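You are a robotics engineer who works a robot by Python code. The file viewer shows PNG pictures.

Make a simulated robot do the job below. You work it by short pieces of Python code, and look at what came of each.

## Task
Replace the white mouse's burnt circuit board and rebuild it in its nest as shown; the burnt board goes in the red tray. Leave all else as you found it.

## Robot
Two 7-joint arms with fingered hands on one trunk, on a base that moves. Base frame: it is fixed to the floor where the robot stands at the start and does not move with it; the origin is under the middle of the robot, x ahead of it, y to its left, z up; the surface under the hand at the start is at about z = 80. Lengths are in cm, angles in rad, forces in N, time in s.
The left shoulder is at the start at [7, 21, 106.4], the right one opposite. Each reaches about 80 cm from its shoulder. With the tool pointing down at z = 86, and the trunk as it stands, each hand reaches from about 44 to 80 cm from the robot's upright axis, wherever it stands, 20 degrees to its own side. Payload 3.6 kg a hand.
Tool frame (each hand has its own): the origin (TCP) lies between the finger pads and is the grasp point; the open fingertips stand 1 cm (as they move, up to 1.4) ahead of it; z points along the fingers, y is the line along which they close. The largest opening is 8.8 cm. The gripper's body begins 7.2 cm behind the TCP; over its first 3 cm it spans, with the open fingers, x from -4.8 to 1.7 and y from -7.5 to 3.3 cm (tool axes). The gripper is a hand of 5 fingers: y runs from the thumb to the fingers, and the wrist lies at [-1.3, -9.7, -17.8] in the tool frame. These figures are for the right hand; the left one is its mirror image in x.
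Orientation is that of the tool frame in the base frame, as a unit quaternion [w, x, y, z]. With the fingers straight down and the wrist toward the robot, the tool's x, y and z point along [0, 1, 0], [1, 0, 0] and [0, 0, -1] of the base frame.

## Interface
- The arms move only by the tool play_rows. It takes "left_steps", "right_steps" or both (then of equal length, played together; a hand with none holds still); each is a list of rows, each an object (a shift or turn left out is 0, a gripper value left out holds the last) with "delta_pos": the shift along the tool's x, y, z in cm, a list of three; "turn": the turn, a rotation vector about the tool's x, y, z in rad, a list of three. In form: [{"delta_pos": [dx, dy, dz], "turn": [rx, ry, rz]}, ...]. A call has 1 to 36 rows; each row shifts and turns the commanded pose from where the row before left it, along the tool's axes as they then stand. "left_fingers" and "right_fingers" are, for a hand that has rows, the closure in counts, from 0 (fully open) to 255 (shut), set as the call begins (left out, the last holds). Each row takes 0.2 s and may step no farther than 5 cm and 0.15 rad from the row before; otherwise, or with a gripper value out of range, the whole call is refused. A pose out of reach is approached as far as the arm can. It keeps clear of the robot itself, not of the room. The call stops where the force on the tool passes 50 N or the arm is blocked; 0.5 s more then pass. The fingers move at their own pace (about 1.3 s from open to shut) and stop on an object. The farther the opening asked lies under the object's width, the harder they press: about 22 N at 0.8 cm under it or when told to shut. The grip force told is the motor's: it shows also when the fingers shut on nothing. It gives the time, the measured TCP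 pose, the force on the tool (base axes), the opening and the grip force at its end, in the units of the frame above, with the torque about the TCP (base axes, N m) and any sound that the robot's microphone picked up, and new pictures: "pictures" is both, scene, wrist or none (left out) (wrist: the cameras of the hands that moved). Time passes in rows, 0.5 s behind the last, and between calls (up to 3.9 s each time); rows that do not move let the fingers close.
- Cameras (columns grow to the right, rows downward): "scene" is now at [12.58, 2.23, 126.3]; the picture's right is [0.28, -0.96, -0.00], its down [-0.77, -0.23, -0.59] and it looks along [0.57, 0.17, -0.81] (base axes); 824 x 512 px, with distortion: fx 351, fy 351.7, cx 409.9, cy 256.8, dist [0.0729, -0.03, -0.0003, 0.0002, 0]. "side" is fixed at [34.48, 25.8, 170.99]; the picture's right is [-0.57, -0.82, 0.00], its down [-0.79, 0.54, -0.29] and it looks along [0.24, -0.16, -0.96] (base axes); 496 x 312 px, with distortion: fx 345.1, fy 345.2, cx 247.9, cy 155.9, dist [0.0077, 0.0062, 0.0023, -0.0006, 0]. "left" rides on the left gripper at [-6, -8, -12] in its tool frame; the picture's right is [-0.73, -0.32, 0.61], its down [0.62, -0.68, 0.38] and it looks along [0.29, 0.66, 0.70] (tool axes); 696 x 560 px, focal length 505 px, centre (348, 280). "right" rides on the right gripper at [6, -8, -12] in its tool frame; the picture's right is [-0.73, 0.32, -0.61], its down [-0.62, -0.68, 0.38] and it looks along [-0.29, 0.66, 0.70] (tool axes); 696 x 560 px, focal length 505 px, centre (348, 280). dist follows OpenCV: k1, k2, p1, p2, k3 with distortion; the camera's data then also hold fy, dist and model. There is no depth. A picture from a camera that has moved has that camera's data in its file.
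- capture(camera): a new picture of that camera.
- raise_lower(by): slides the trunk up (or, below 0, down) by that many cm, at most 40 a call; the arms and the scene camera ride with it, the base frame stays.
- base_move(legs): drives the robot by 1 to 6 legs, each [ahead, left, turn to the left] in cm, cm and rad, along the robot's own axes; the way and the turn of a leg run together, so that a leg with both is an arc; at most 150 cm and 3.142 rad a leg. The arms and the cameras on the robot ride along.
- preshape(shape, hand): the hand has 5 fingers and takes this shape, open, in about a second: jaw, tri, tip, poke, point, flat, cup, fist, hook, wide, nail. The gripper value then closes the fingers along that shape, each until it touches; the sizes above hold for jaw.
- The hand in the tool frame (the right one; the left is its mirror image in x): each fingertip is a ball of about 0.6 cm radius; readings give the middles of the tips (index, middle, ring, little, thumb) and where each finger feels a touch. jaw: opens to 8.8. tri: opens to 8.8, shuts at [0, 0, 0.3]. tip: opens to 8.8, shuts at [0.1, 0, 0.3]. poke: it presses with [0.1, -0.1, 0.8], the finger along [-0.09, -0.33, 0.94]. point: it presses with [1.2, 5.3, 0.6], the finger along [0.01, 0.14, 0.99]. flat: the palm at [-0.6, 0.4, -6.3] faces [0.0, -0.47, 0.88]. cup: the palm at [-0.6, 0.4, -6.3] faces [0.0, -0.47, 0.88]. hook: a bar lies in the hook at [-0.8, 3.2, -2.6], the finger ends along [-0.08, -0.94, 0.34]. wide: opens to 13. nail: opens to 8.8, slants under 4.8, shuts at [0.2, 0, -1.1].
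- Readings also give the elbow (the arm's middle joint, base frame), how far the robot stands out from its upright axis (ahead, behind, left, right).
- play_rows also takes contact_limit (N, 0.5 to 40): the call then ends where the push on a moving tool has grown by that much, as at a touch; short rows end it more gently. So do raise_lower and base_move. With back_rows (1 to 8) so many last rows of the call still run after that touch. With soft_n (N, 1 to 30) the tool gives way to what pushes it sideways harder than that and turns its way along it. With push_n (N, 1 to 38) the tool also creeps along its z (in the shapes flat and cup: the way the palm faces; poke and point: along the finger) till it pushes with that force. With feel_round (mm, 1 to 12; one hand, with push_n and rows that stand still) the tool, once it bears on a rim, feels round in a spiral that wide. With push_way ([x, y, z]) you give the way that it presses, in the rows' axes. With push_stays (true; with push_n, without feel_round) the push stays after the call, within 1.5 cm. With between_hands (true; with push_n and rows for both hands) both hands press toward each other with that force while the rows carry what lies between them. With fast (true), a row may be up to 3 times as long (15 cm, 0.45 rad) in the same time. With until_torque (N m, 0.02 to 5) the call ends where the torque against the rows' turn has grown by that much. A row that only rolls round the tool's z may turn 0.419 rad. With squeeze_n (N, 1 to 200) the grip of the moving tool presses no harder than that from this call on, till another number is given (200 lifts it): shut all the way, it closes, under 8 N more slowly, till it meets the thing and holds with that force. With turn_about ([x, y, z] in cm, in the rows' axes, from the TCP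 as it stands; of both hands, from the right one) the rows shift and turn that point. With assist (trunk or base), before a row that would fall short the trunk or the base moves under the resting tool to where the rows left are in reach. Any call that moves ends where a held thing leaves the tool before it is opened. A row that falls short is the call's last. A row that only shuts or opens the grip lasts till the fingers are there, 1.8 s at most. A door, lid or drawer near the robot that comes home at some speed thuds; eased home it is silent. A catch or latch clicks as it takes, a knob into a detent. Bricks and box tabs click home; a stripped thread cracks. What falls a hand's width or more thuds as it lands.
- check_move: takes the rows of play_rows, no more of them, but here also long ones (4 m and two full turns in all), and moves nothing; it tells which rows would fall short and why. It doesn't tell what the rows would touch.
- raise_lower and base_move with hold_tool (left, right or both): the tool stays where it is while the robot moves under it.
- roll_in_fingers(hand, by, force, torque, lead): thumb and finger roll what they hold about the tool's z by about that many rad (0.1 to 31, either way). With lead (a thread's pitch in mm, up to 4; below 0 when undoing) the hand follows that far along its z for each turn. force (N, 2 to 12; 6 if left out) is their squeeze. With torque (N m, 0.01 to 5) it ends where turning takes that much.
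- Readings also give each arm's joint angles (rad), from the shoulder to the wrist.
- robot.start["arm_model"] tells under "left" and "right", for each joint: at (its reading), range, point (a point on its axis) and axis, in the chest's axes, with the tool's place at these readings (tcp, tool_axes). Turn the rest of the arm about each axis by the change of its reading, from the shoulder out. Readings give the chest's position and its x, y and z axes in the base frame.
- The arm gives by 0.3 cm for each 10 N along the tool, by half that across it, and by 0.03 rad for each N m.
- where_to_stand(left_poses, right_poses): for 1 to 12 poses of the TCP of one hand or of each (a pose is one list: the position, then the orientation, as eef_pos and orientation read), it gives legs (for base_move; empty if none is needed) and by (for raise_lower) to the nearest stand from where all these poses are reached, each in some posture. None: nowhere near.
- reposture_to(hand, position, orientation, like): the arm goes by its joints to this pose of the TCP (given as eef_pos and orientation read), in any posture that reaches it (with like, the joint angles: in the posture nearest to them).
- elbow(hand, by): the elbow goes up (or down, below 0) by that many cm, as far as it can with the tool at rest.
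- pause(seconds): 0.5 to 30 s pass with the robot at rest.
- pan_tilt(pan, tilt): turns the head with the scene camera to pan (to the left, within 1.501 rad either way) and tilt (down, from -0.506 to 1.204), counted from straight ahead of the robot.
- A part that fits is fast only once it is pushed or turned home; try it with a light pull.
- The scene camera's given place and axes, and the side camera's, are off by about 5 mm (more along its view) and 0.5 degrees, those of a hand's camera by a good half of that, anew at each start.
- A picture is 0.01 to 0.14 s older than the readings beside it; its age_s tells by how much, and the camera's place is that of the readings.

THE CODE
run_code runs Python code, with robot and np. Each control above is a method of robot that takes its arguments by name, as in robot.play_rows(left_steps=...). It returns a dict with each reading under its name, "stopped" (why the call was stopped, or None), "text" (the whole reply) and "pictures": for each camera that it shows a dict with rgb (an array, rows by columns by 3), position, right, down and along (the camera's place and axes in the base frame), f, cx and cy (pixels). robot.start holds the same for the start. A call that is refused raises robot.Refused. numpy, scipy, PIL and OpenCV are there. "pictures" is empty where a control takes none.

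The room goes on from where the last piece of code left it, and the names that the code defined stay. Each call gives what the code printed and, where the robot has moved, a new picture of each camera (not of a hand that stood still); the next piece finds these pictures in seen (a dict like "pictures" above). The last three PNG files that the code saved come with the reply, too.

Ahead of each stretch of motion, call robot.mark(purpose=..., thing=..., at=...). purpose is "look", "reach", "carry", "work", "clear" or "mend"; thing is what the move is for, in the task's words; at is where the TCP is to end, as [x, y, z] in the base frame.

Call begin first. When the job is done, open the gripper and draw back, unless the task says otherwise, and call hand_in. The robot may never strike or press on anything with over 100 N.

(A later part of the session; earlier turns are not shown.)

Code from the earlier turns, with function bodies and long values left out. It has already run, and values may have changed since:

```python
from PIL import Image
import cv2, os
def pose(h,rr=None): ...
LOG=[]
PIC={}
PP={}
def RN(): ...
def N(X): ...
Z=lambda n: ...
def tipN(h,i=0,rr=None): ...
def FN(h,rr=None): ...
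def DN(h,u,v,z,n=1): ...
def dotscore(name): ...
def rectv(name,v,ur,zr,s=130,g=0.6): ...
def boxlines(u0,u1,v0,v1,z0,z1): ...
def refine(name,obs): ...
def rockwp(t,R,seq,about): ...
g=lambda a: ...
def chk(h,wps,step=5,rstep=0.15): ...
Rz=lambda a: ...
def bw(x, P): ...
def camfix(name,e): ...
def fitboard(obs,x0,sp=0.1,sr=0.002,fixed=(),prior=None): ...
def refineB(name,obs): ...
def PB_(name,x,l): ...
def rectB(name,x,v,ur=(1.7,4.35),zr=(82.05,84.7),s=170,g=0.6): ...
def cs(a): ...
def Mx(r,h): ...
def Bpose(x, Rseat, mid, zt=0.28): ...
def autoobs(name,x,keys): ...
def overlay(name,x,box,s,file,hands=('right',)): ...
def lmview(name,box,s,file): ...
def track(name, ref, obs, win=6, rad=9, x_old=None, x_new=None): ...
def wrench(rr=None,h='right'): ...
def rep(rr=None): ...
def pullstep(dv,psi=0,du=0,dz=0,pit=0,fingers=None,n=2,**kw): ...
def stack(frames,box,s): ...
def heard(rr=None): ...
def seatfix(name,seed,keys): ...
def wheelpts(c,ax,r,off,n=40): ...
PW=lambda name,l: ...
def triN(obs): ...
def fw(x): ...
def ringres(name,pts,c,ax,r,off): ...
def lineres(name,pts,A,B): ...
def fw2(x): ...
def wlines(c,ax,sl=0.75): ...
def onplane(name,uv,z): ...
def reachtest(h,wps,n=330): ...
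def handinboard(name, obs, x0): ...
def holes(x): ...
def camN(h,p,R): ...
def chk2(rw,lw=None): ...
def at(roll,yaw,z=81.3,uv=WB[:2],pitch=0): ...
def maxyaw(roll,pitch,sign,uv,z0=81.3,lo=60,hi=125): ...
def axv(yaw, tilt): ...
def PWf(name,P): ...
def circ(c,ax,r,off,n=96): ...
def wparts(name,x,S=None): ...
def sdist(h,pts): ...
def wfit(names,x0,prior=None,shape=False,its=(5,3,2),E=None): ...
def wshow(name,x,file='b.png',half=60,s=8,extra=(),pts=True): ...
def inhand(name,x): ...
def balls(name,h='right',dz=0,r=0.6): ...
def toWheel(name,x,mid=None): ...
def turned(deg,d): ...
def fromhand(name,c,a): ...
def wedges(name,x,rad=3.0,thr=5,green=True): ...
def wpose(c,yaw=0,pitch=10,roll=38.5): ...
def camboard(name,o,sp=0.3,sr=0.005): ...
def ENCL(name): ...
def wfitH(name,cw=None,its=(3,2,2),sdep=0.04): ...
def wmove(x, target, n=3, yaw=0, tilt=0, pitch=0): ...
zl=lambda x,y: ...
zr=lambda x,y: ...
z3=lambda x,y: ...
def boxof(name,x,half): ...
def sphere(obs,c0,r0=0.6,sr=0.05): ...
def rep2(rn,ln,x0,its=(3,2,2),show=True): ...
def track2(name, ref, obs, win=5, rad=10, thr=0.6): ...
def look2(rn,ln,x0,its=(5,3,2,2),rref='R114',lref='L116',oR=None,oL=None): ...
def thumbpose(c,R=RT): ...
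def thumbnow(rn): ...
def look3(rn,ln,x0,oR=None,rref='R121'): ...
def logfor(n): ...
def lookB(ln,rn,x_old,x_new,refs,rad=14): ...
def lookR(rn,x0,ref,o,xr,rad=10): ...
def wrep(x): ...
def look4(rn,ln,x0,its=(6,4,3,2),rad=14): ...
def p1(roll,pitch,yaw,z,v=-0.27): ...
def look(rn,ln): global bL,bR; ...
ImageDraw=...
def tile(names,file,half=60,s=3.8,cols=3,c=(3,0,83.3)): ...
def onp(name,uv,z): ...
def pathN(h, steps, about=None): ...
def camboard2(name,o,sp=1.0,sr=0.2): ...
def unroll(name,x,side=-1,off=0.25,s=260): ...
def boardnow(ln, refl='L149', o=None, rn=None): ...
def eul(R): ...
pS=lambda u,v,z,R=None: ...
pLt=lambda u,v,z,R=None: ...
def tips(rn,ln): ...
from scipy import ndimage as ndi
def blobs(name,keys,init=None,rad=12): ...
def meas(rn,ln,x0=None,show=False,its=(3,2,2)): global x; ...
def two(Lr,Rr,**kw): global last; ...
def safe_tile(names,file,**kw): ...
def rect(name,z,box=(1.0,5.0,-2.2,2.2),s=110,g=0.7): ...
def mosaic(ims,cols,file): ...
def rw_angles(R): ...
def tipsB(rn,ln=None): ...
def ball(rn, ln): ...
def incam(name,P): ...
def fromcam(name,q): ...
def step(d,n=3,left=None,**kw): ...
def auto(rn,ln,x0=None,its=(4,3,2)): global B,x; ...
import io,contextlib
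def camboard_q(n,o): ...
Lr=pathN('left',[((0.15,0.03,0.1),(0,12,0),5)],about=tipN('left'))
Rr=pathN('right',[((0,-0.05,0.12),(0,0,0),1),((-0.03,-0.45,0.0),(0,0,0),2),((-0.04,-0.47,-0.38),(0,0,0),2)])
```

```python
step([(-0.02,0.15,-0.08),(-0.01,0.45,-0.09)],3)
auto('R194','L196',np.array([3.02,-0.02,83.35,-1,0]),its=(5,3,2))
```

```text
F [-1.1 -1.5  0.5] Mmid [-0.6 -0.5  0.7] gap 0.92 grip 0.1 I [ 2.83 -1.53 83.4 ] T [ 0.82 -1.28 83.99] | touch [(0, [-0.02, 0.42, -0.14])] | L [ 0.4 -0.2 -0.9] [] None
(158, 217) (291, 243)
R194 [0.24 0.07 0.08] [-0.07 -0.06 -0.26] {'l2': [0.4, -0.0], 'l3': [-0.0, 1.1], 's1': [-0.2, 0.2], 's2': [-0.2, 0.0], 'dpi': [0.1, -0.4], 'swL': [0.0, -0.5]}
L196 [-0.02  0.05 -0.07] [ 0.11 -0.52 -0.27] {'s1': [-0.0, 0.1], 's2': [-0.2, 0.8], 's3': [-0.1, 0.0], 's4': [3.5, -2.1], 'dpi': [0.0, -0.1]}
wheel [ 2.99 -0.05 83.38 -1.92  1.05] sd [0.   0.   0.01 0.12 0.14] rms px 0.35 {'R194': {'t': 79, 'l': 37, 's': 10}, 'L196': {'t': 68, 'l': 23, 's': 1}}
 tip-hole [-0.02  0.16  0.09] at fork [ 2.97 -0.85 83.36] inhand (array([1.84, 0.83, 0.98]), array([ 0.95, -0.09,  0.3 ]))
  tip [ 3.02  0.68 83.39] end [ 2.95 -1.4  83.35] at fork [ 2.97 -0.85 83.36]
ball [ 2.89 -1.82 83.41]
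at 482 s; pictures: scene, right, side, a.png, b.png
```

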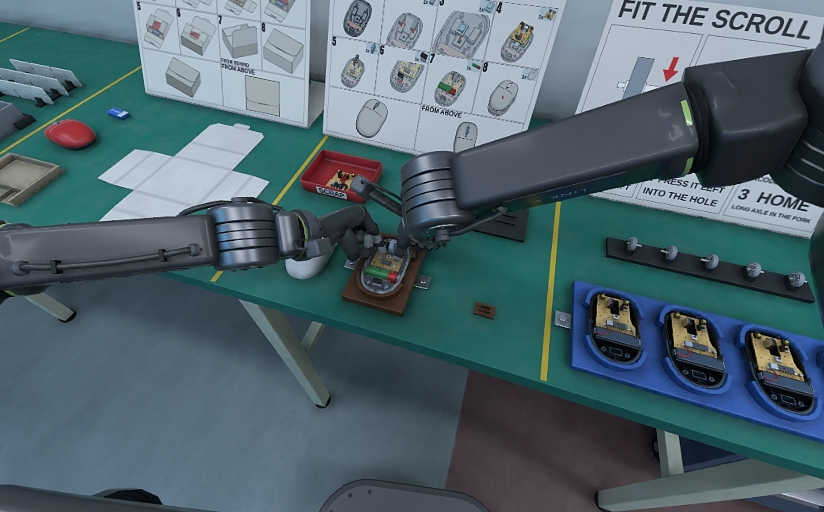

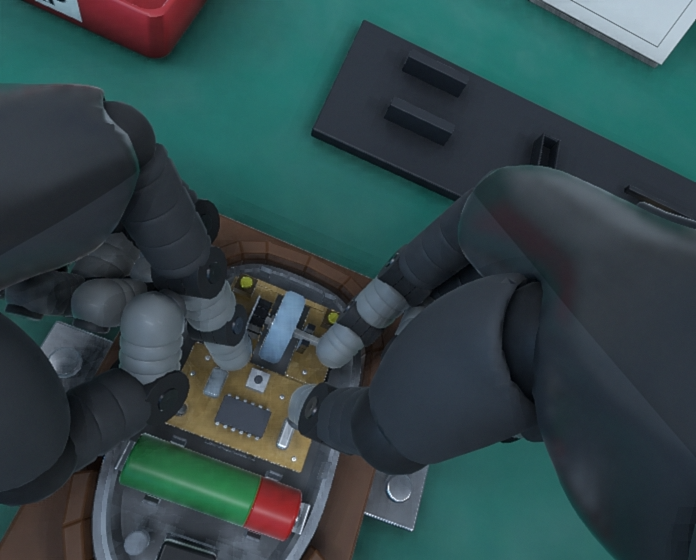

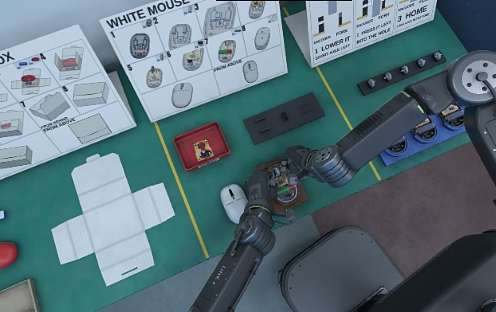

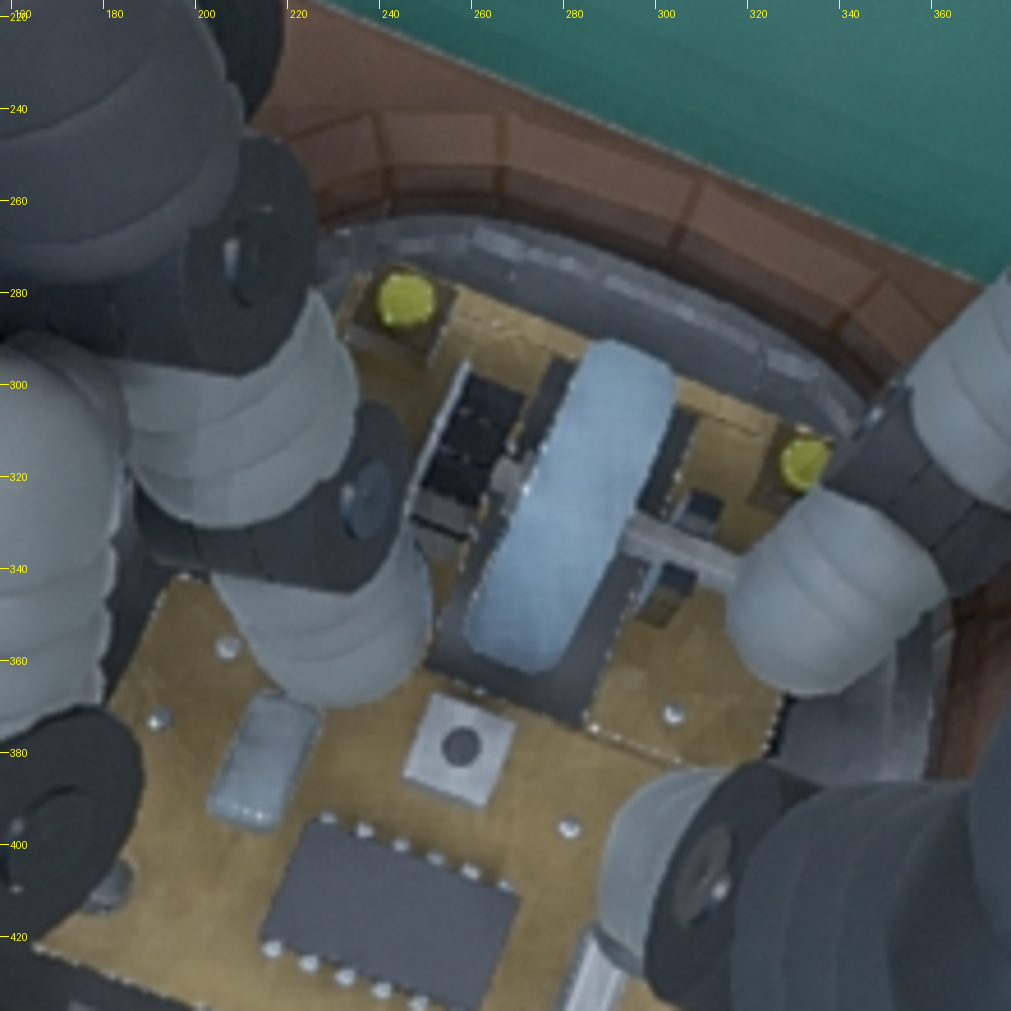

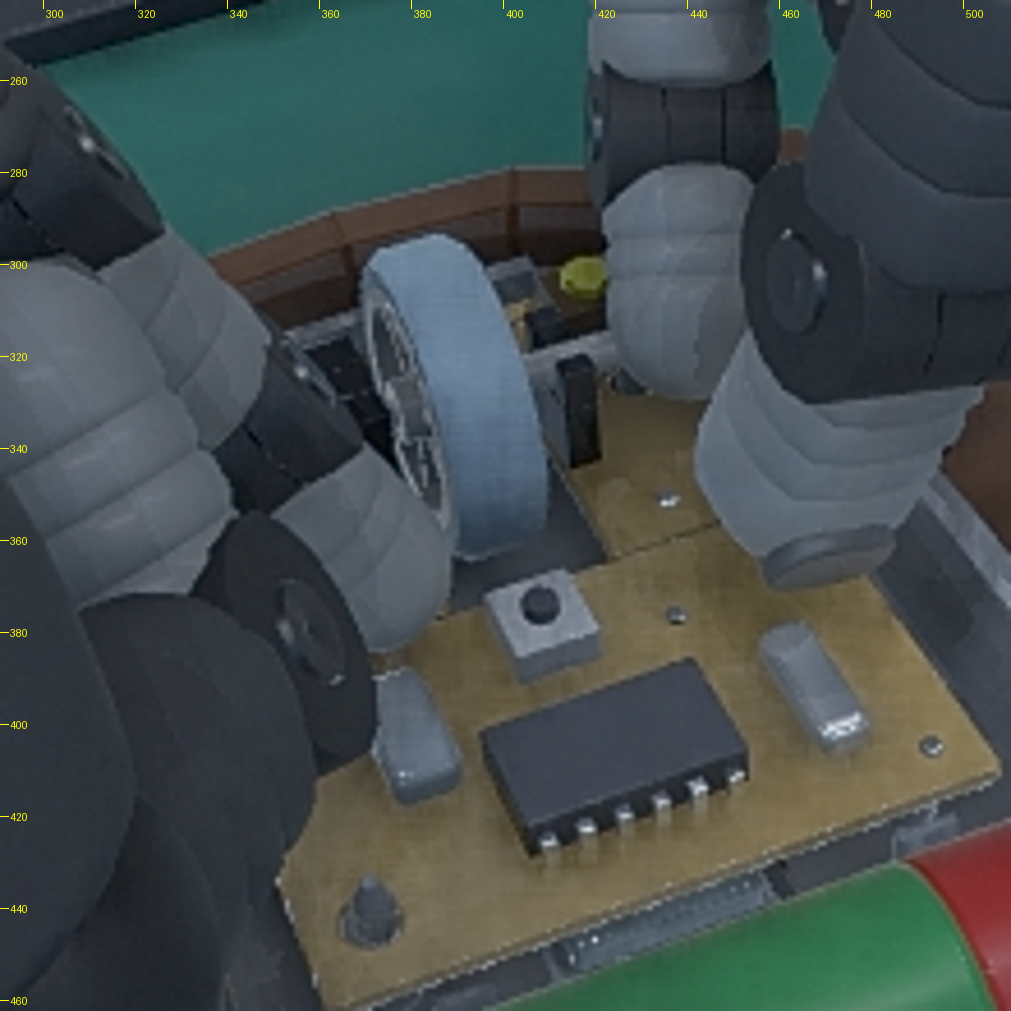

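```python
two(pathN('left',[((0.08,0.12,-0.35),(0,0,0),2),((0.08,0.14,-0.7),(0,0,0),2)]),Z(3)+DN('right',0.07,0.33,-0.03,4))
auto('R195','L197',np.array([3.0,-0.02,83.35,-1,0]),its=(4,3,2))
```

```text
F [ 0.3 -6.3  2.8] Mmid [-5.  -1.2 -5. ] gap 0.93 grip 0.1 I [ 3.27 -1.51 83.17] T [ 1.09 -1.23 83.94] | touch [(0, [-0.17, 0.39, 0.04])] | L [ 0.6 -0.9 10.8] [] None
   left [(0, [1.82, 1.44, 82.54], [0.34, 0.03, -0.71])]
(158, 225) (296, 239)
R195 [ 0.14  0.11 -0.06] [ 0.02 -0.23  0.08] {'l2': [0.4, 0.1], 'l3': [-0.0, 0.6], 's1': [-0.2, 0.3], 's2': [0.1, -0.1], 'dpi': [-0.3, -0.3], 'swL': [0.1, -0.4]}
L197 [ 0.09 -0.01 -0.04] [ 0.31 -0.49 -0.37] {'s1': [0.4, 0.3], 's2': [0.0, 0.4], 's3': [0.1, 0.1], 's4': [-0.5, -0.9], 'dpi': [-0.1, -0.3]}
wheel [ 3.   -0.05 83.36 -1.84  0.71] sd [0.   0.   0.01 0.13 0.12] rms px 0.35 {'R195': {'t': 81, 'l': 30, 's': 10}, 'L197': {'t': 77, 'l': 20, 's': 2}}
 tip-hole [-0.01  0.16  0.07] at fork [ 2.97 -0.85 83.35] inhand (array([1.7 , 0.72, 0.98]), array([ 0.95, -0.09,  0.31]))
  tip [ 3.02  0.68 83.37] end [ 2.95 -1.4  83.35] at fork [ 2.97 -0.85 83.35]
ball [ 3.02 -1.71 83.41]
at 484 s; pictures: scene, side, a.png, b.png
```

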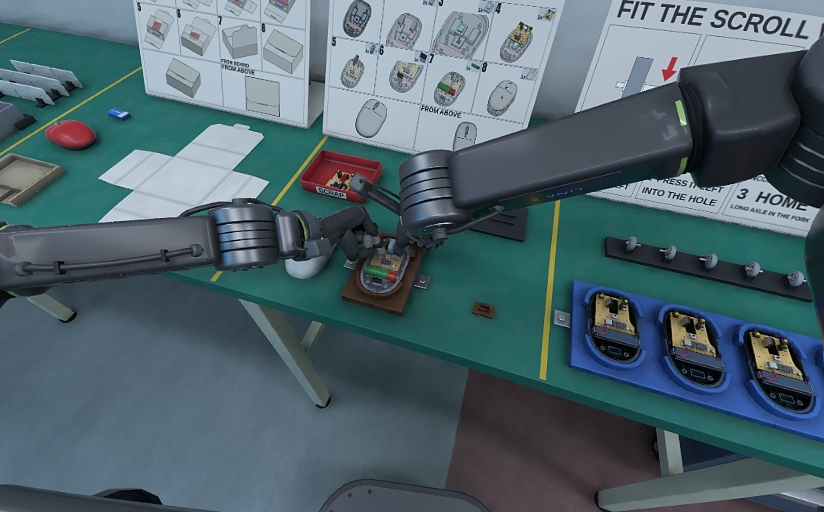

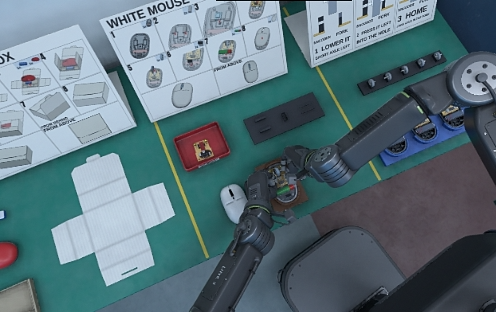

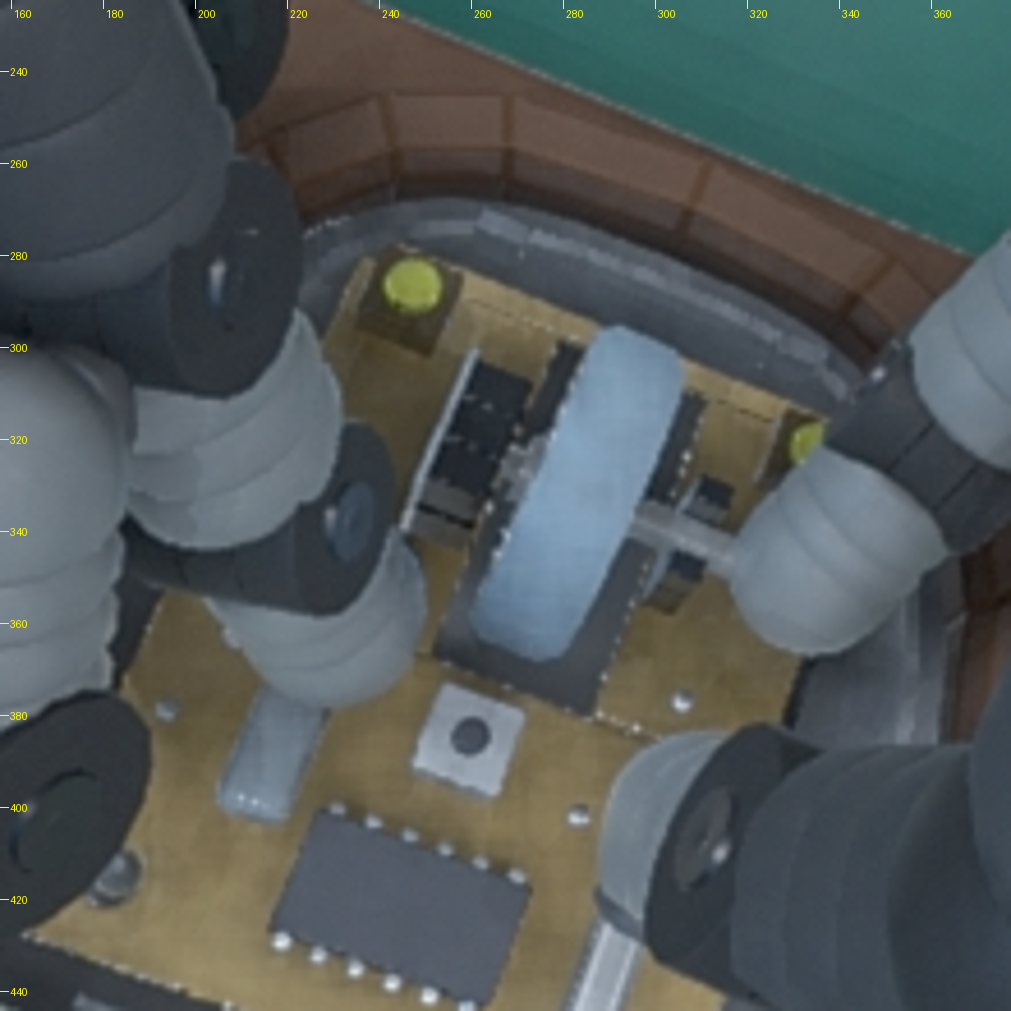

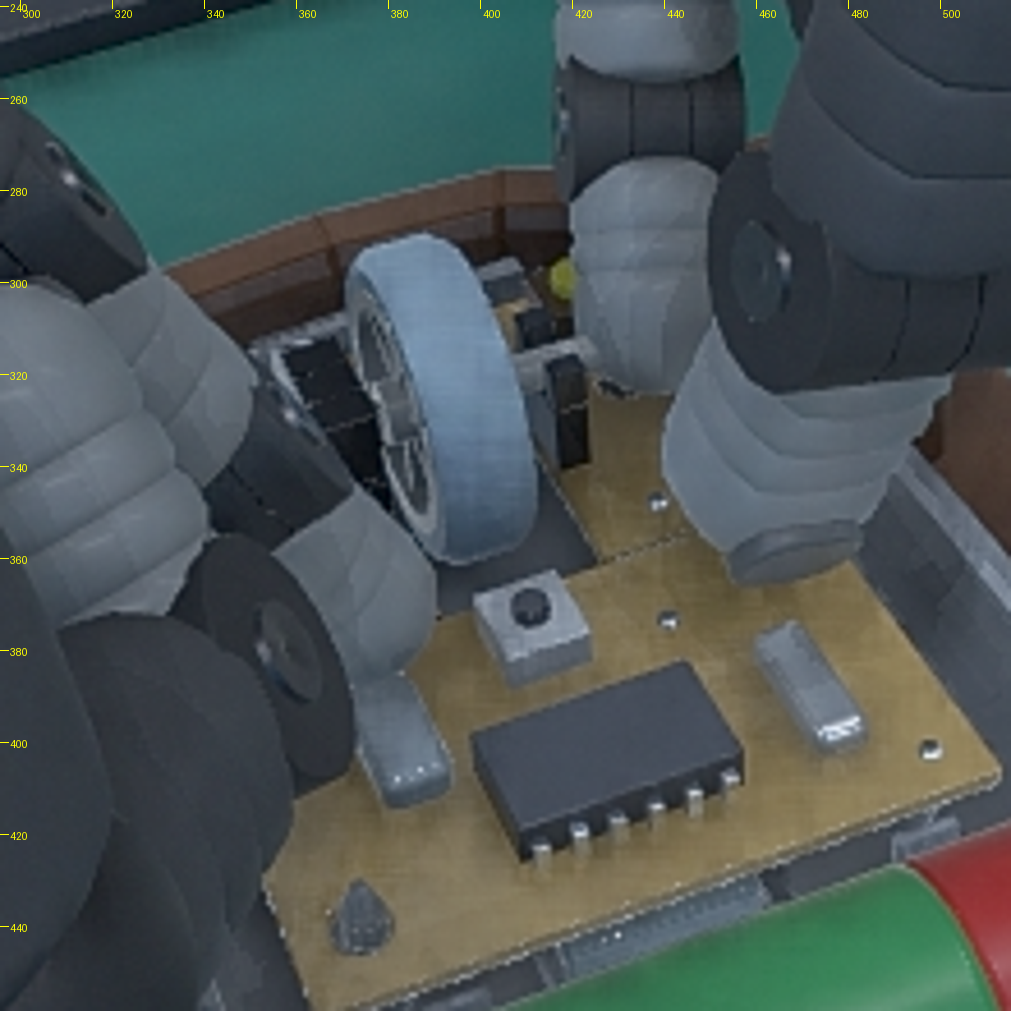

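```python
step((-0.05,0.28,0.0),4)
auto('R196','L198',np.array([3.0,-0.02,83.35,-1,0]),its=(4,3,2))
```

```text
F [ 2.8 -7.1  3. ] Mmid [-4.4 -5.5 -7.6] gap 1.04 grip 0.1 I [ 3.29 -1.26 83.43] T [ 1.13 -1.05 84.04] | touch [(0, [-0.19, 0.17, -0.19])] | L [-3.1  0.1 11.5] [] None
(161, 231) (296, 240)
R196 [ 0.12  0.13 -0.11] [ 0.04 -0.21  0.06] {'l2': [0.8, 0.0], 'l3': [0.0, 1.1], 's1': [-0.4, 0.4], 's2': [-1.1, 0.1], 's4': [3.4, -0.1], 'dpi': [-0.2, -0.3], 'swL': [0.1, -0.8]}
L198 [ 0.05 -0.13 -0.06] [ 0.69 -0.59 -0.32] {'s2': [-0.2, 0.0], 's3': [-0.0, -0.2], 's4': [0.5, 0.4], 'dpi': [-0.1, -0.1]}
wheel [ 3.01 -0.05 83.34 -2.05  1.07] sd [0.01 0.   0.01 0.15 0.14] rms px 0.43 {'R196': {'t': 75, 'l': 28, 's': 7}, 'L198': {'t': 76, 'l': 24, 's': 0}}
 tip-hole [0.   0.16 0.06] at fork [ 2.98 -0.85 83.33] inhand (array([1.44, 0.76, 1.11]), array([ 0.95, -0.09,  0.3 ]))
  tip [ 3.04  0.68 83.36] end [ 2.96 -1.4  83.32] at fork [ 2.98 -0.85 83.33]
ball [ 3.08 -1.5  83.6 ]
at 485 s; pictures: scene, side, a.png, b.png
```

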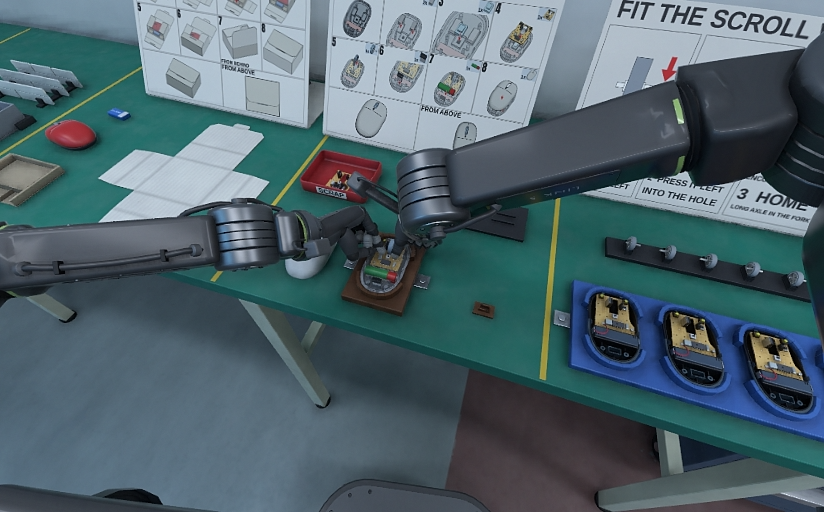

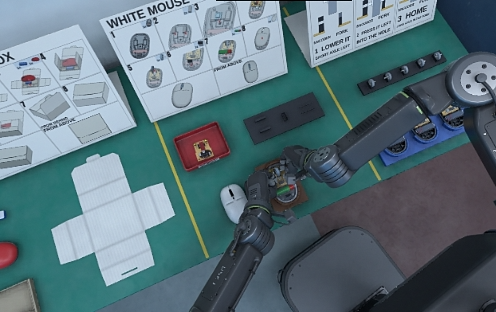

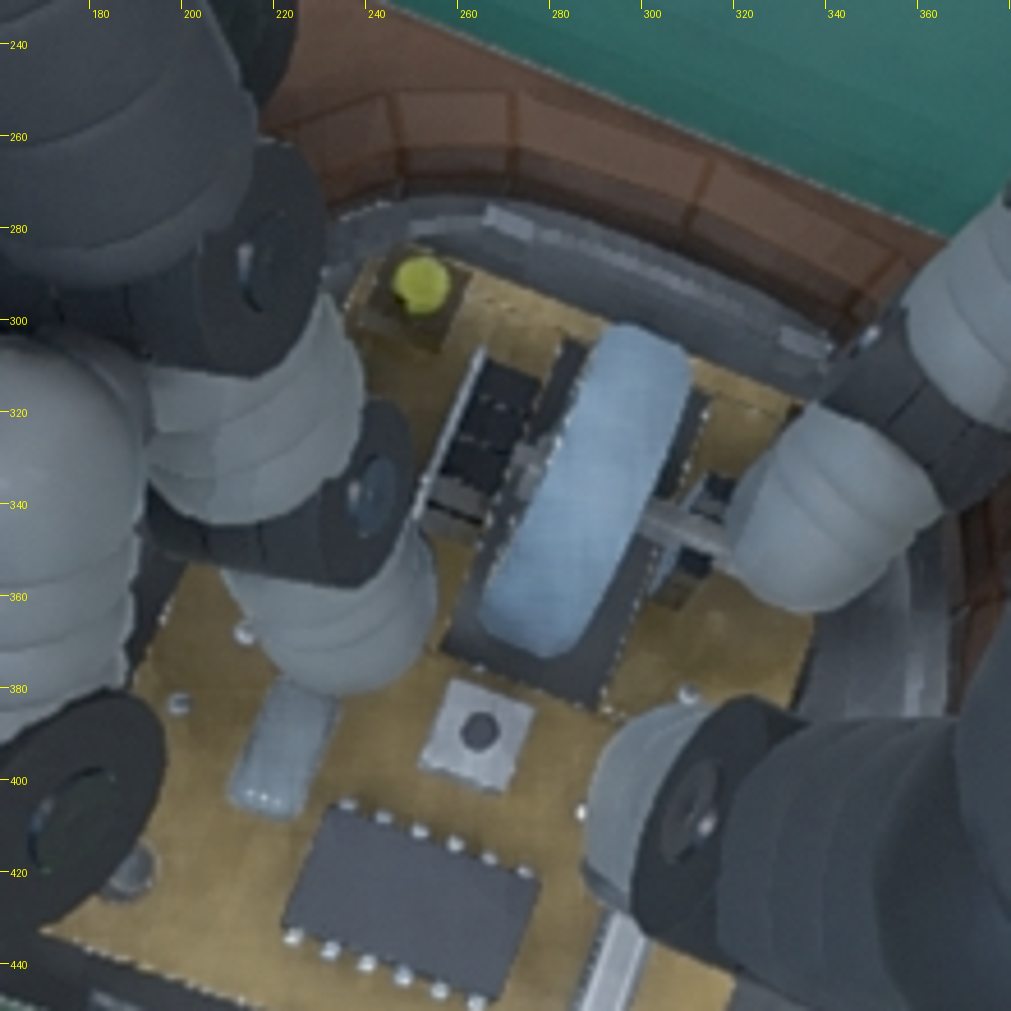

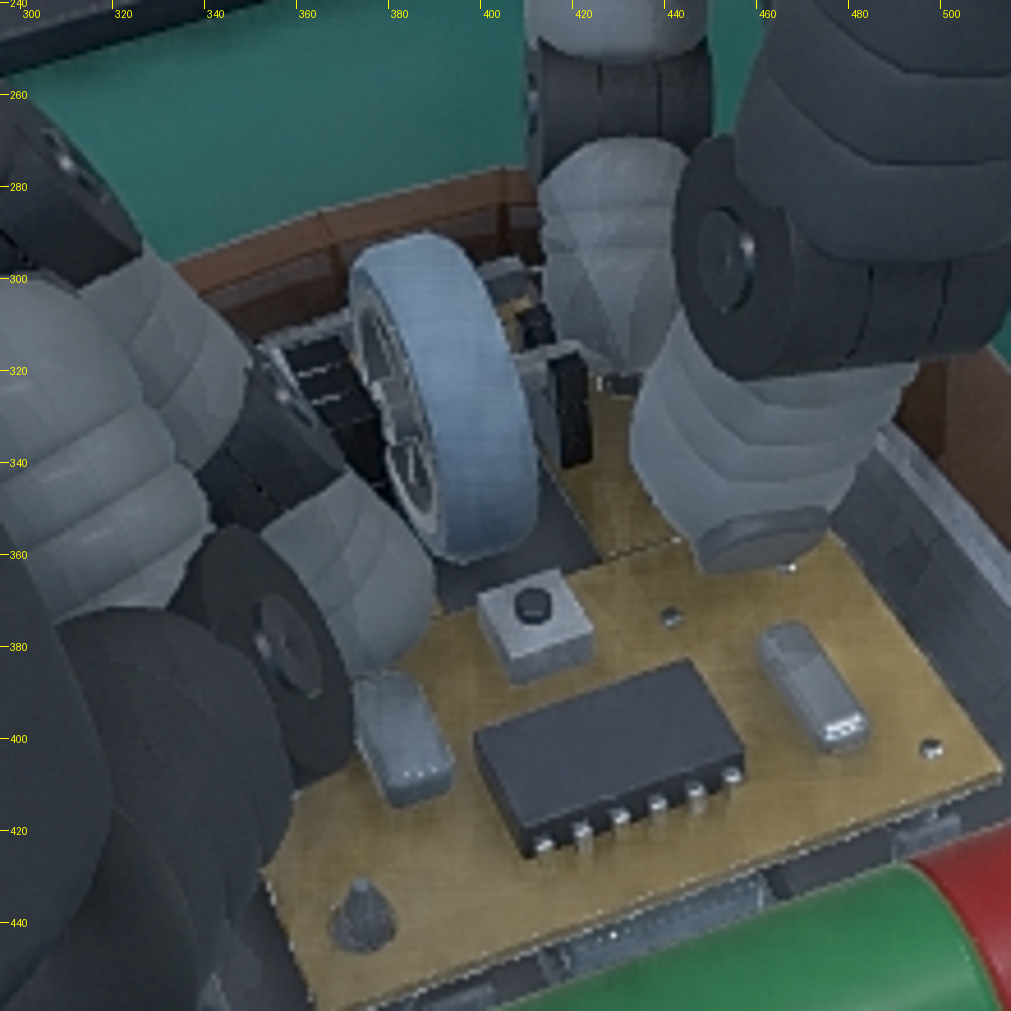

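```python
def logidx(name):
    p=PIC[name];best=None
    for i,r in enumerate(LOG):
        try: d=np.abs(pose('right',r)[0]-p['right_pose'][0]).sum()+np.abs(pose('left',r)[0]-p['left_pose'][0]).sum()
        except Exception: continue
        if best is None or d<best[0]: best=(d,i)
    return best[1],round(best[0],2)
print({k:logidx(k)[0] for k in ['L%d'%i for i in range(20,90)] if k in PIC})
print({k:logidx(k)[0] for k in ['R%d'%i for i in range(20,90)] if k in PIC})
safe_tile(['L%d'%i for i in range(40,60)],'a.png',half=50,s=2.1,cols=5)
safe_tile(['R%d'%i for i in range(39,59)],'b.png',half=50,s=2.1,cols=5)
for i in range(40,95):
    r=LOG[i];print(i,'R',FN('right',r).round(0),'L',FN('left',r).round(0),'g',r['right_gripper_force'],r['left_gripper_force'])
```

```text
{'L20': 39, 'L21': 41, 'L22': 42, 'L23': 44, 'L24': 45, 'L25': 46, 'L26': 48, 'L27': 50, 'L28': 51, 'L29': 53, 'L30': 54, 'L31': 55, 'L32': 57, 'L33': 58, 'L34': 59, 'L35': 62, 'L36': 63, 'L37': 64, 'L38': 65, 'L39': 66, 'L40': 67, 'L41': 68, 'L42': 69, 'L43': 70, 'L44': 71, 'L45': 72, 'L46': 73, 'L47': 74, 'L48': 75, 'L49': 76, 'L50': 78, 'L51': 81, 'L52': 84, 'L53': 85, 'L54': 86, 'L55': 88, 'L56': 91, 'L57': 93, 'L58': 94, 'L59': 95, 'L60': 97, 'L61': 99, 'L62': 101, 'L63': 103, 'L64': 105, 'L65': 105, 'L66': 106, 'L67': 108, 'L68': 109, 'L69': 111, 'L70': 114, 'L71': 115, 'L72': 116, 'L73': 117, 'L74': 118, 'L75': 119, 'L76': 120, 'L77': 121, 'L78': 122, 'L79': 123, 'L80': 124, 'L81': 126, 'L82': 128, 'L83': 129, 'L84': 131, 'L85': 132, 'L86': 133, 'L87': 134, 'L88': 135, 'L89': 136}
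{'R20': 36, 'R21': 38, 'R22': 39, 'R23': 41, 'R24': 42, 'R25': 44, 'R26': 46, 'R27': 47, 'R28': 48, 'R29': 51, 'R30': 53, 'R31': 55, 'R32': 58, 'R33': 59, 'R34': 62, 'R35': 63, 'R36': 64, 'R37': 65, 'R38': 66, 'R39': 67, 'R40': 68, 'R41': 69, 'R42': 70, 'R43': 71, 'R44': 72, 'R45': 73, 'R46': 74, 'R47': 75, 'R48': 76, 'R49': 78, 'R50': 81, 'R51': 84, 'R52': 85, 'R53': 86, 'R54': 88, 'R55': 91, 'R56': 93, 'R57': 94, 'R58': 95, 'R59': 97, 'R60': 99, 'R61': 101, 'R62': 103, 'R63': 105, 'R64': 105, 'R65': 106, 'R66': 108, 'R67': 109, 'R68': 111, 'R69': 114, 'R70': 115, 'R71': 116, 'R72': 117, 'R73': 118, 'R74': 119, 'R75': 120, 'R76': 121, 'R77': 122, 'R78': 123, 'R79': 124, 'R80': 126, 'R81': 128, 'R82': 129, 'R83': 131, 'R84': 132, 'R85': 133, 'R86': 134, 'R87': 135, 'R88': 136, 'R89': 138}
40 R [0. 1. 0.] L [-0. -0. -0.] g 0.1 0.1
41 R [ 0.  0. -0.] L [ 0. -0.  1.] g 0.1 5.3
42 R [-0.  0.  0.] L [1. 5. 2.] g 0.2 5.1
43 R [-0.  0.  0.] L [0. 1. 0.] g 0.0 0.0
44 R [ 0. -1.  1.] L [0. 0. 0.] g 0.1 0.1
45 R [-0. -0. -0.] L [1. 0. 2.] g 0.0 20.3
46 R [-0. -0.  0.] L [0. 7. 4.] g 0.2 19.8
47 R [-0. -0. -0.] L [2. 3. 3.] g 0.0 19.8
48 R [-0. -0. -0.] L [ 3. 13.  5.] g 0.0 20.1
49 R [-0.  0. -0.] L [1. 4. 1.] g 0.0 19.9
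50 R [ 0. -0. -0.] L [0. 0. 0.] g 0.2 0.1
51 R [ 0.  0. -0.] L [-0.  0. -0.] g 0.1 0.1
52 R [1. 0. 0.] L [1. 0. 0.] g 0.0 0.1
53 R [ 0. -0.  0.] L [0. 0. 1.] g 0.1 19.8
54 R [-0.  0. -0.] L [0. 0. 1.] g 0.1 0.1
55 R [0. 0. 0.] L [-0.  0. -0.] g 0.0 0.1
56 R [-0.  1. -0.] L [0. 0. 0.] g 0.1 0.1
57 R [0. 0. 0.] L [0. 0. 1.] g 0.1 19.9
58 R [-0.  0.  0.] L [-1.  9.  7.] g 0.0 20.2
59 R [ 0.  0. -0.] L [-2. 14.  9.] g 0.1 19.6
60 R [ 0. -1. -0.] L [-1.  2.  5.] g 0.1 19.4
61 R [-0.  0.  0.] L [-0.  0.  0.] g 0.1 0.1
62 R [ 1.  0. -0.] L [-0. -1. -0.] g 0.1 0.1
63 R [0. 1. 0.] L [-1.  0. -1.] g 0.1 0.1
64 R [ 0. -0. -0.] L [ 2.  1. 14.] g 0.1 0.1
65 R [ 0. -0. -0.] L [2. 1. 8.] g 0.2 0.0
66 R [ 1. -0.  0.] L [ 2. -1. 12.] g 10.1 0.0
67 R [ 1. -1.  7.] L [ 1. -0. 12.] g 6.5 0.0
68 R [ 0.  0. -0.] L [-0. -0. 12.] g 0.0 0.1
69 R [2. 4. 0.] L [-0. -2. 13.] g 8.2 0.1
70 R [ 2. 17.  4.] L [-1. -4. 13.] g 0.2 0.1
71 R [ 2. 21.  6.] L [1. 2. 8.] g 1.2 0.0
72 R [-2.  4.  4.] L [ 3.  7. 12.] g 0.3 0.1
73 R [-2.  3.  3.] L [ 3.  9. 14.] g 0.9 0.0
74 R [ 2. 24.  4.] L [-2.  3. 12.] g 0.1 0.1
75 R [ 1. 34.  5.] L [ 0.  1. 11.] g 21.9 0.1
76 R [-2. 20.  4.] L [ 2.  4. 13.] g 21.8 0.0
77 R [-2. 18.  4.] L [ 3.  3. 17.] g 21.7 0.1
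78 R [-2. 17. -6.] L [ 3.  2. 20.] g 22.5 0.1
79 R [4. 1. 8.] L [ 4.  5. 20.] g 22.2 0.0
80 R [1. 0. 0.] L [ 1.  2. 21.] g 0.0 0.1
81 R [ 0. -0.  0.] L [ 7.  3. 14.] g 0.0 0.1
82 R [1. 1. 1.] L [-1.  1.  1.] g 2.3 0.0
83 R [ 0. -0.  1.] L [-0.  2. 12.] g 0.4 0.0
84 R [-0. -1.  0.] L [-1.  4. 12.] g 0.1 0.1
85 R [ 1. 11.  3.] L [2. 2. 9.] g 8.7 0.0
86 R [ 1. 19.  4.] L [ 3.  0. 11.] g 0.8 0.1
87 R [1. 4. 0.] L [-0.  2. 12.] g 0.3 0.2
88 R [-1. -0.  0.] L [-3.  5. 14.] g 0.1 0.0
89 R [ 1. -0.  0.] L [-5.  6. 13.] g 20.3 0.1
90 R [  5. -10.   9.] L [-8. 11. 13.] g 19.7 0.1
91 R [ 4. -2.  4.] L [-9.  9. 14.] g 19.9 0.0
92 R [0. 0. 4.] L [0. 0. 0.] g 20.5 0.0
93 R [3. 2. 3.] L [-0.  1. 25.] g 20.2 0.1
94 R [ 2. -2.  2.] L [-5.  3. 25.] g 4.8 0.1
at 485 s; pictures: a.png, b.png
```

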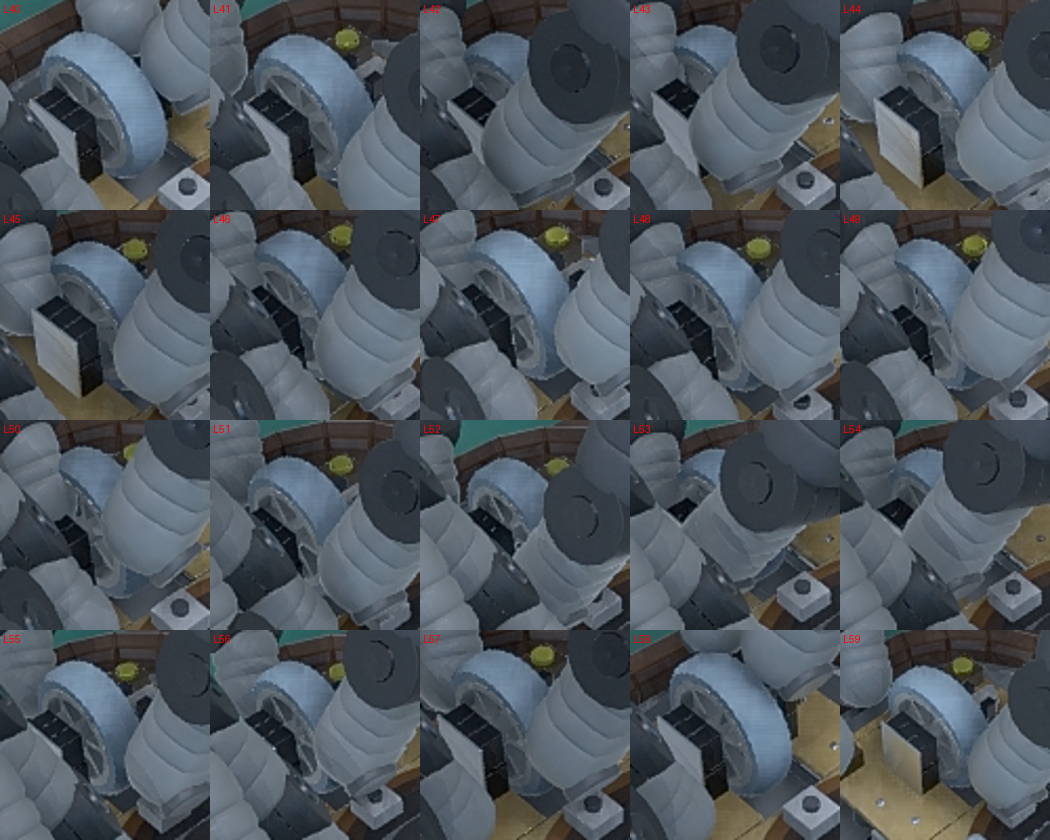

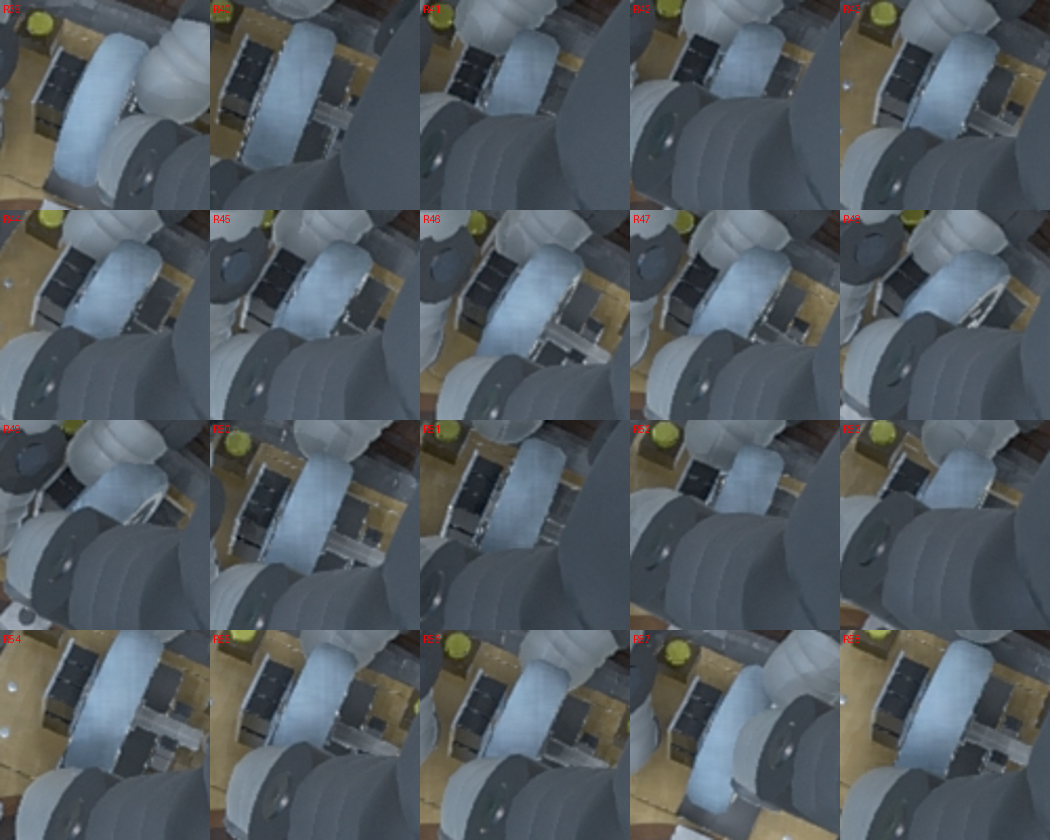

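```python
def fitx(rn,ln,x0):
    with contextlib.redirect_stdout(io.StringIO()): return wfit([rn,ln],np.array(x0,float),its=(5,3,2))
ims=[]
for rn,ln,x0,use in [('R178','L180',(3.05,-0.21,83.2,0,-12),'R'),('R183','L185',(2.97,-0.21,83.2,0,-12),'R'),('R184','L186',(3.01,-0.23,83.32,1.7,-2),'L'),('R191','L193',(3.02,-0.18,83.36,-2.6,0.5),'L'),
    ('R193','L195',(2.99,-0.15,83.35,-1.4,-0.7),'L'),('R194','L196',(2.99,-0.05,83.38,-2,1),'L'),('R195','L197',(3,-0.05,83.36,-2,1),'L'),('R196','L198',(3,-0.05,83.36,-2,1),'L'),
    ('R160','L162',(3.04,-0.1,83.33,0,-1),'L'),('R161','L163',(3.04,-0.1,83.31,0.6,-1),'L'),('R163','L165',(3.0,-0.02,83.37,1.7,-1),'L'),('R174','L176',(3.05,-0.21,83.2,1.4,-12),'R')]:
    y=fitx(rn,ln,x0);ims.append(unroll(rn,y,-1,0.27) if use=='R' else unroll(ln,y,1,0.27))
mosaic(ims,4,'a.png')
ims=[]
for ln in ['L123','L124','L126','L129','L131','L138','L139','L140','L144','L145','L147','L148']:
    if ln in PP: ims.append(unroll(ln,np.array([3.04,-0.1,83.33,0,0]),1,0.27))
mosaic(ims,4,'b.png')
```

```text
at 485 s; pictures: a.png, b.png
```

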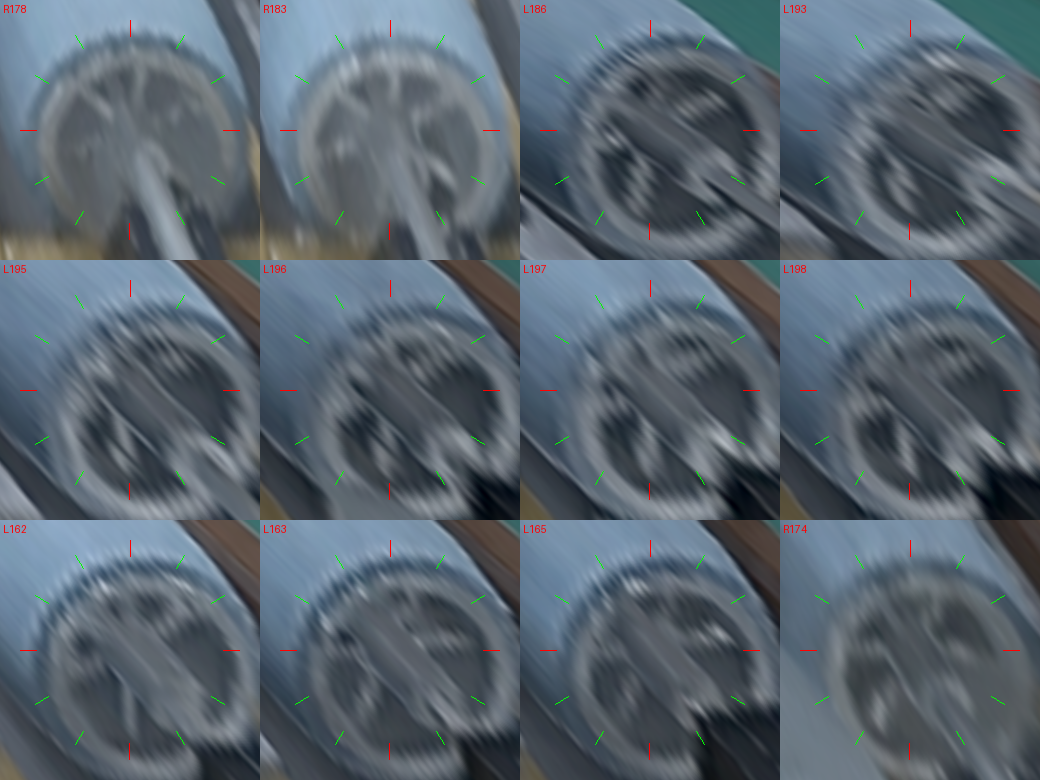

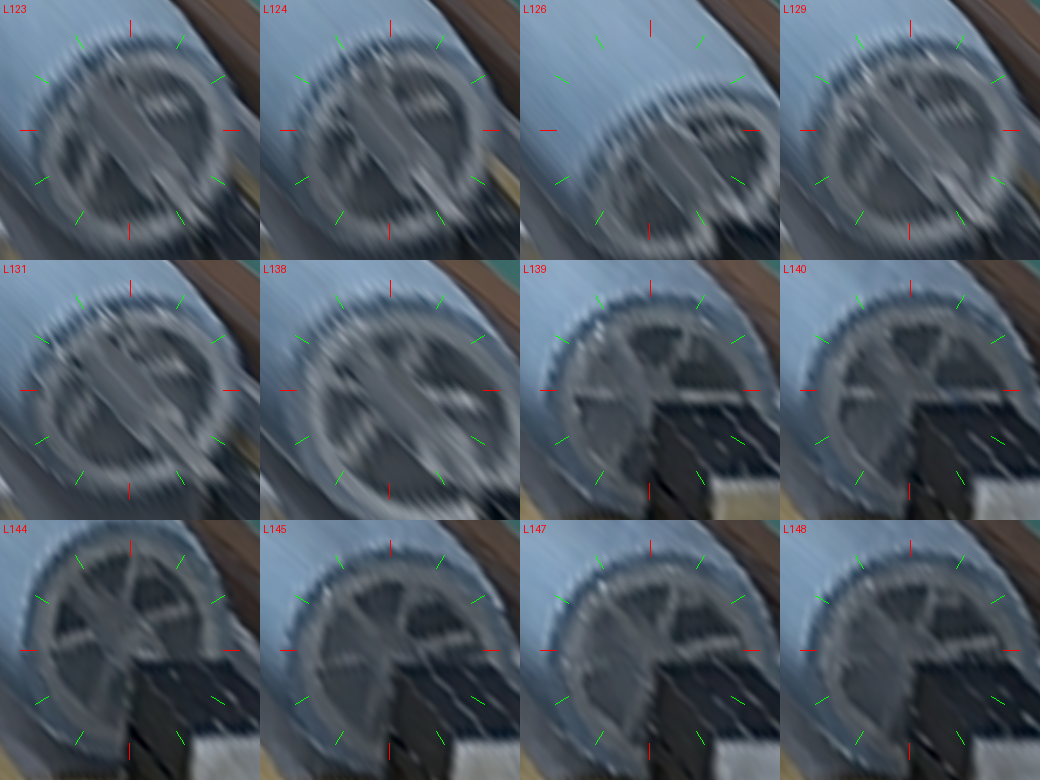

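```python
def face(name,v=0.52,c=(3.04,83.33),half=0.5,s=160,g=0.8):
    gg=np.linspace(-half,half,s);A,Bz=np.meshgrid(gg,-gg)
    uv=PWf(name,np.c_[c[0]+A.ravel(),np.full(A.size,v),c[1]+Bz.ravel()]).astype(np.float32)
    return cv2.remap(PIC[name]['rgb'].astype(np.float32),uv[:,0].reshape(s,s),uv[:,1].reshape(s,s),cv2.INTER_LANCZOS4).mean(2)
F=[]
for k in ['R89','R90','R91','R92','R93','R94','R95','R96','R97']:
    if k not in PIC: continue
    if k not in PP: PP[k]=np.zeros(6)
    f=face(k,half=0.7,s=224);m=ndi.gaussian_filter(f,14)-ndi.gaussian_filter(f,45);m[:50]=m[-50:]=0;m[:,:50]=m[:,-50:]=0
    iy,ix=np.unravel_index(np.argmax(m),m.shape);sub=f[iy-50:iy+51,ix-50:ix+51];w=np.clip(sub-(np.percentile(sub,10)+sub.max())/2,0,None)>0;w=ndi.binary_fill_holes(w);cy,cx=ndi.center_of_mass(w)
    F.append((k,cv2.getRectSubPix(f,(128,128),(float(ix-50+cx),float(iy-50+cy)))))
ims=[]
def toim(a,t):
    a=(a-np.percentile(a,5))/(a.max()-np.percentile(a,5));im=Image.fromarray((np.clip(a,0,1)**1.6*255).astype(np.uint8)).convert('RGB').resize((256,256),Image.BICUBIC);ImageDraw.Draw(im).text((3,3),t,fill=(255,0,0));return im
for k,f in F: ims.append(toim(f,k))
good=[f/f.max() for k,f in F if k not in ('R92',)]
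avg=np.mean(good,0);ims.append(toim(avg,'mean'));ims.append(toim(avg+1.5*(avg-ndi.gaussian_filter(avg,7)),'sharp'))
mosaic(ims,4,'a.png')
print(N(np.array(PIC['R90']['position']))-[3.04,0.52,83.33])
```

```text
[ -6.26 -16.13  16.77]
at 485 s; pictures: a.png
```

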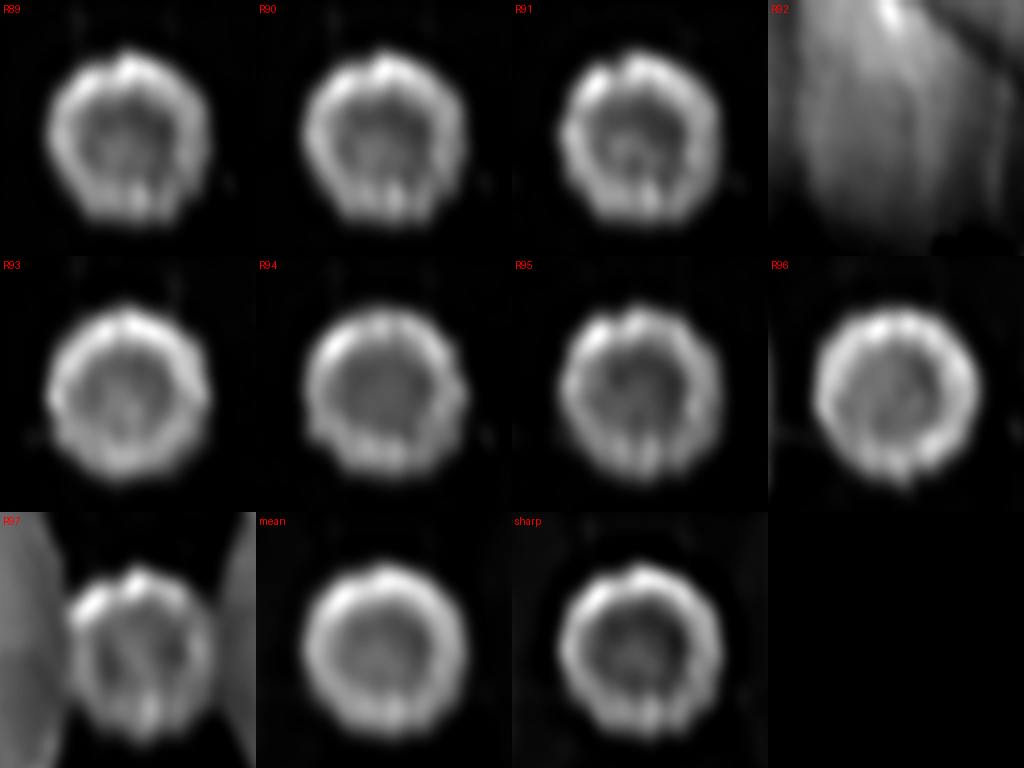

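```python
ks=['R162','R163','R164','R165','R166','R167','R168','R194','R195','R196','R54','R66']
for k in ks: print(k,N(np.array(PIC[k]['position'])).round(1),end='; ')
mosaic([rect(k,83.35,box=(2.3,3.8,-0.55,1.15),s=155) for k in ks],4,'a.png')
```

```text
R162 [-6.7 -1.8 95.8]; R163 [-5.8 -0.9 96.6]; R164 [-5.4  0.2 96.7]; R165 [-3.4  0.9 97.7]; R166 [-3.1  1.3 97.7]; R167 [-3.5 -0.5 97.6]; R168 [-3.4 -1.1 97.6]; R194 [-2.3  0.9 98.8]; R195 [-2.1  1.  98.7]; R196 [-2.   1.2 98.8]; R54 [-2.8 -0.4 98.2]; R66 [-2.1 -0.2 99.6];
at 485 s; pictures: a.png
```

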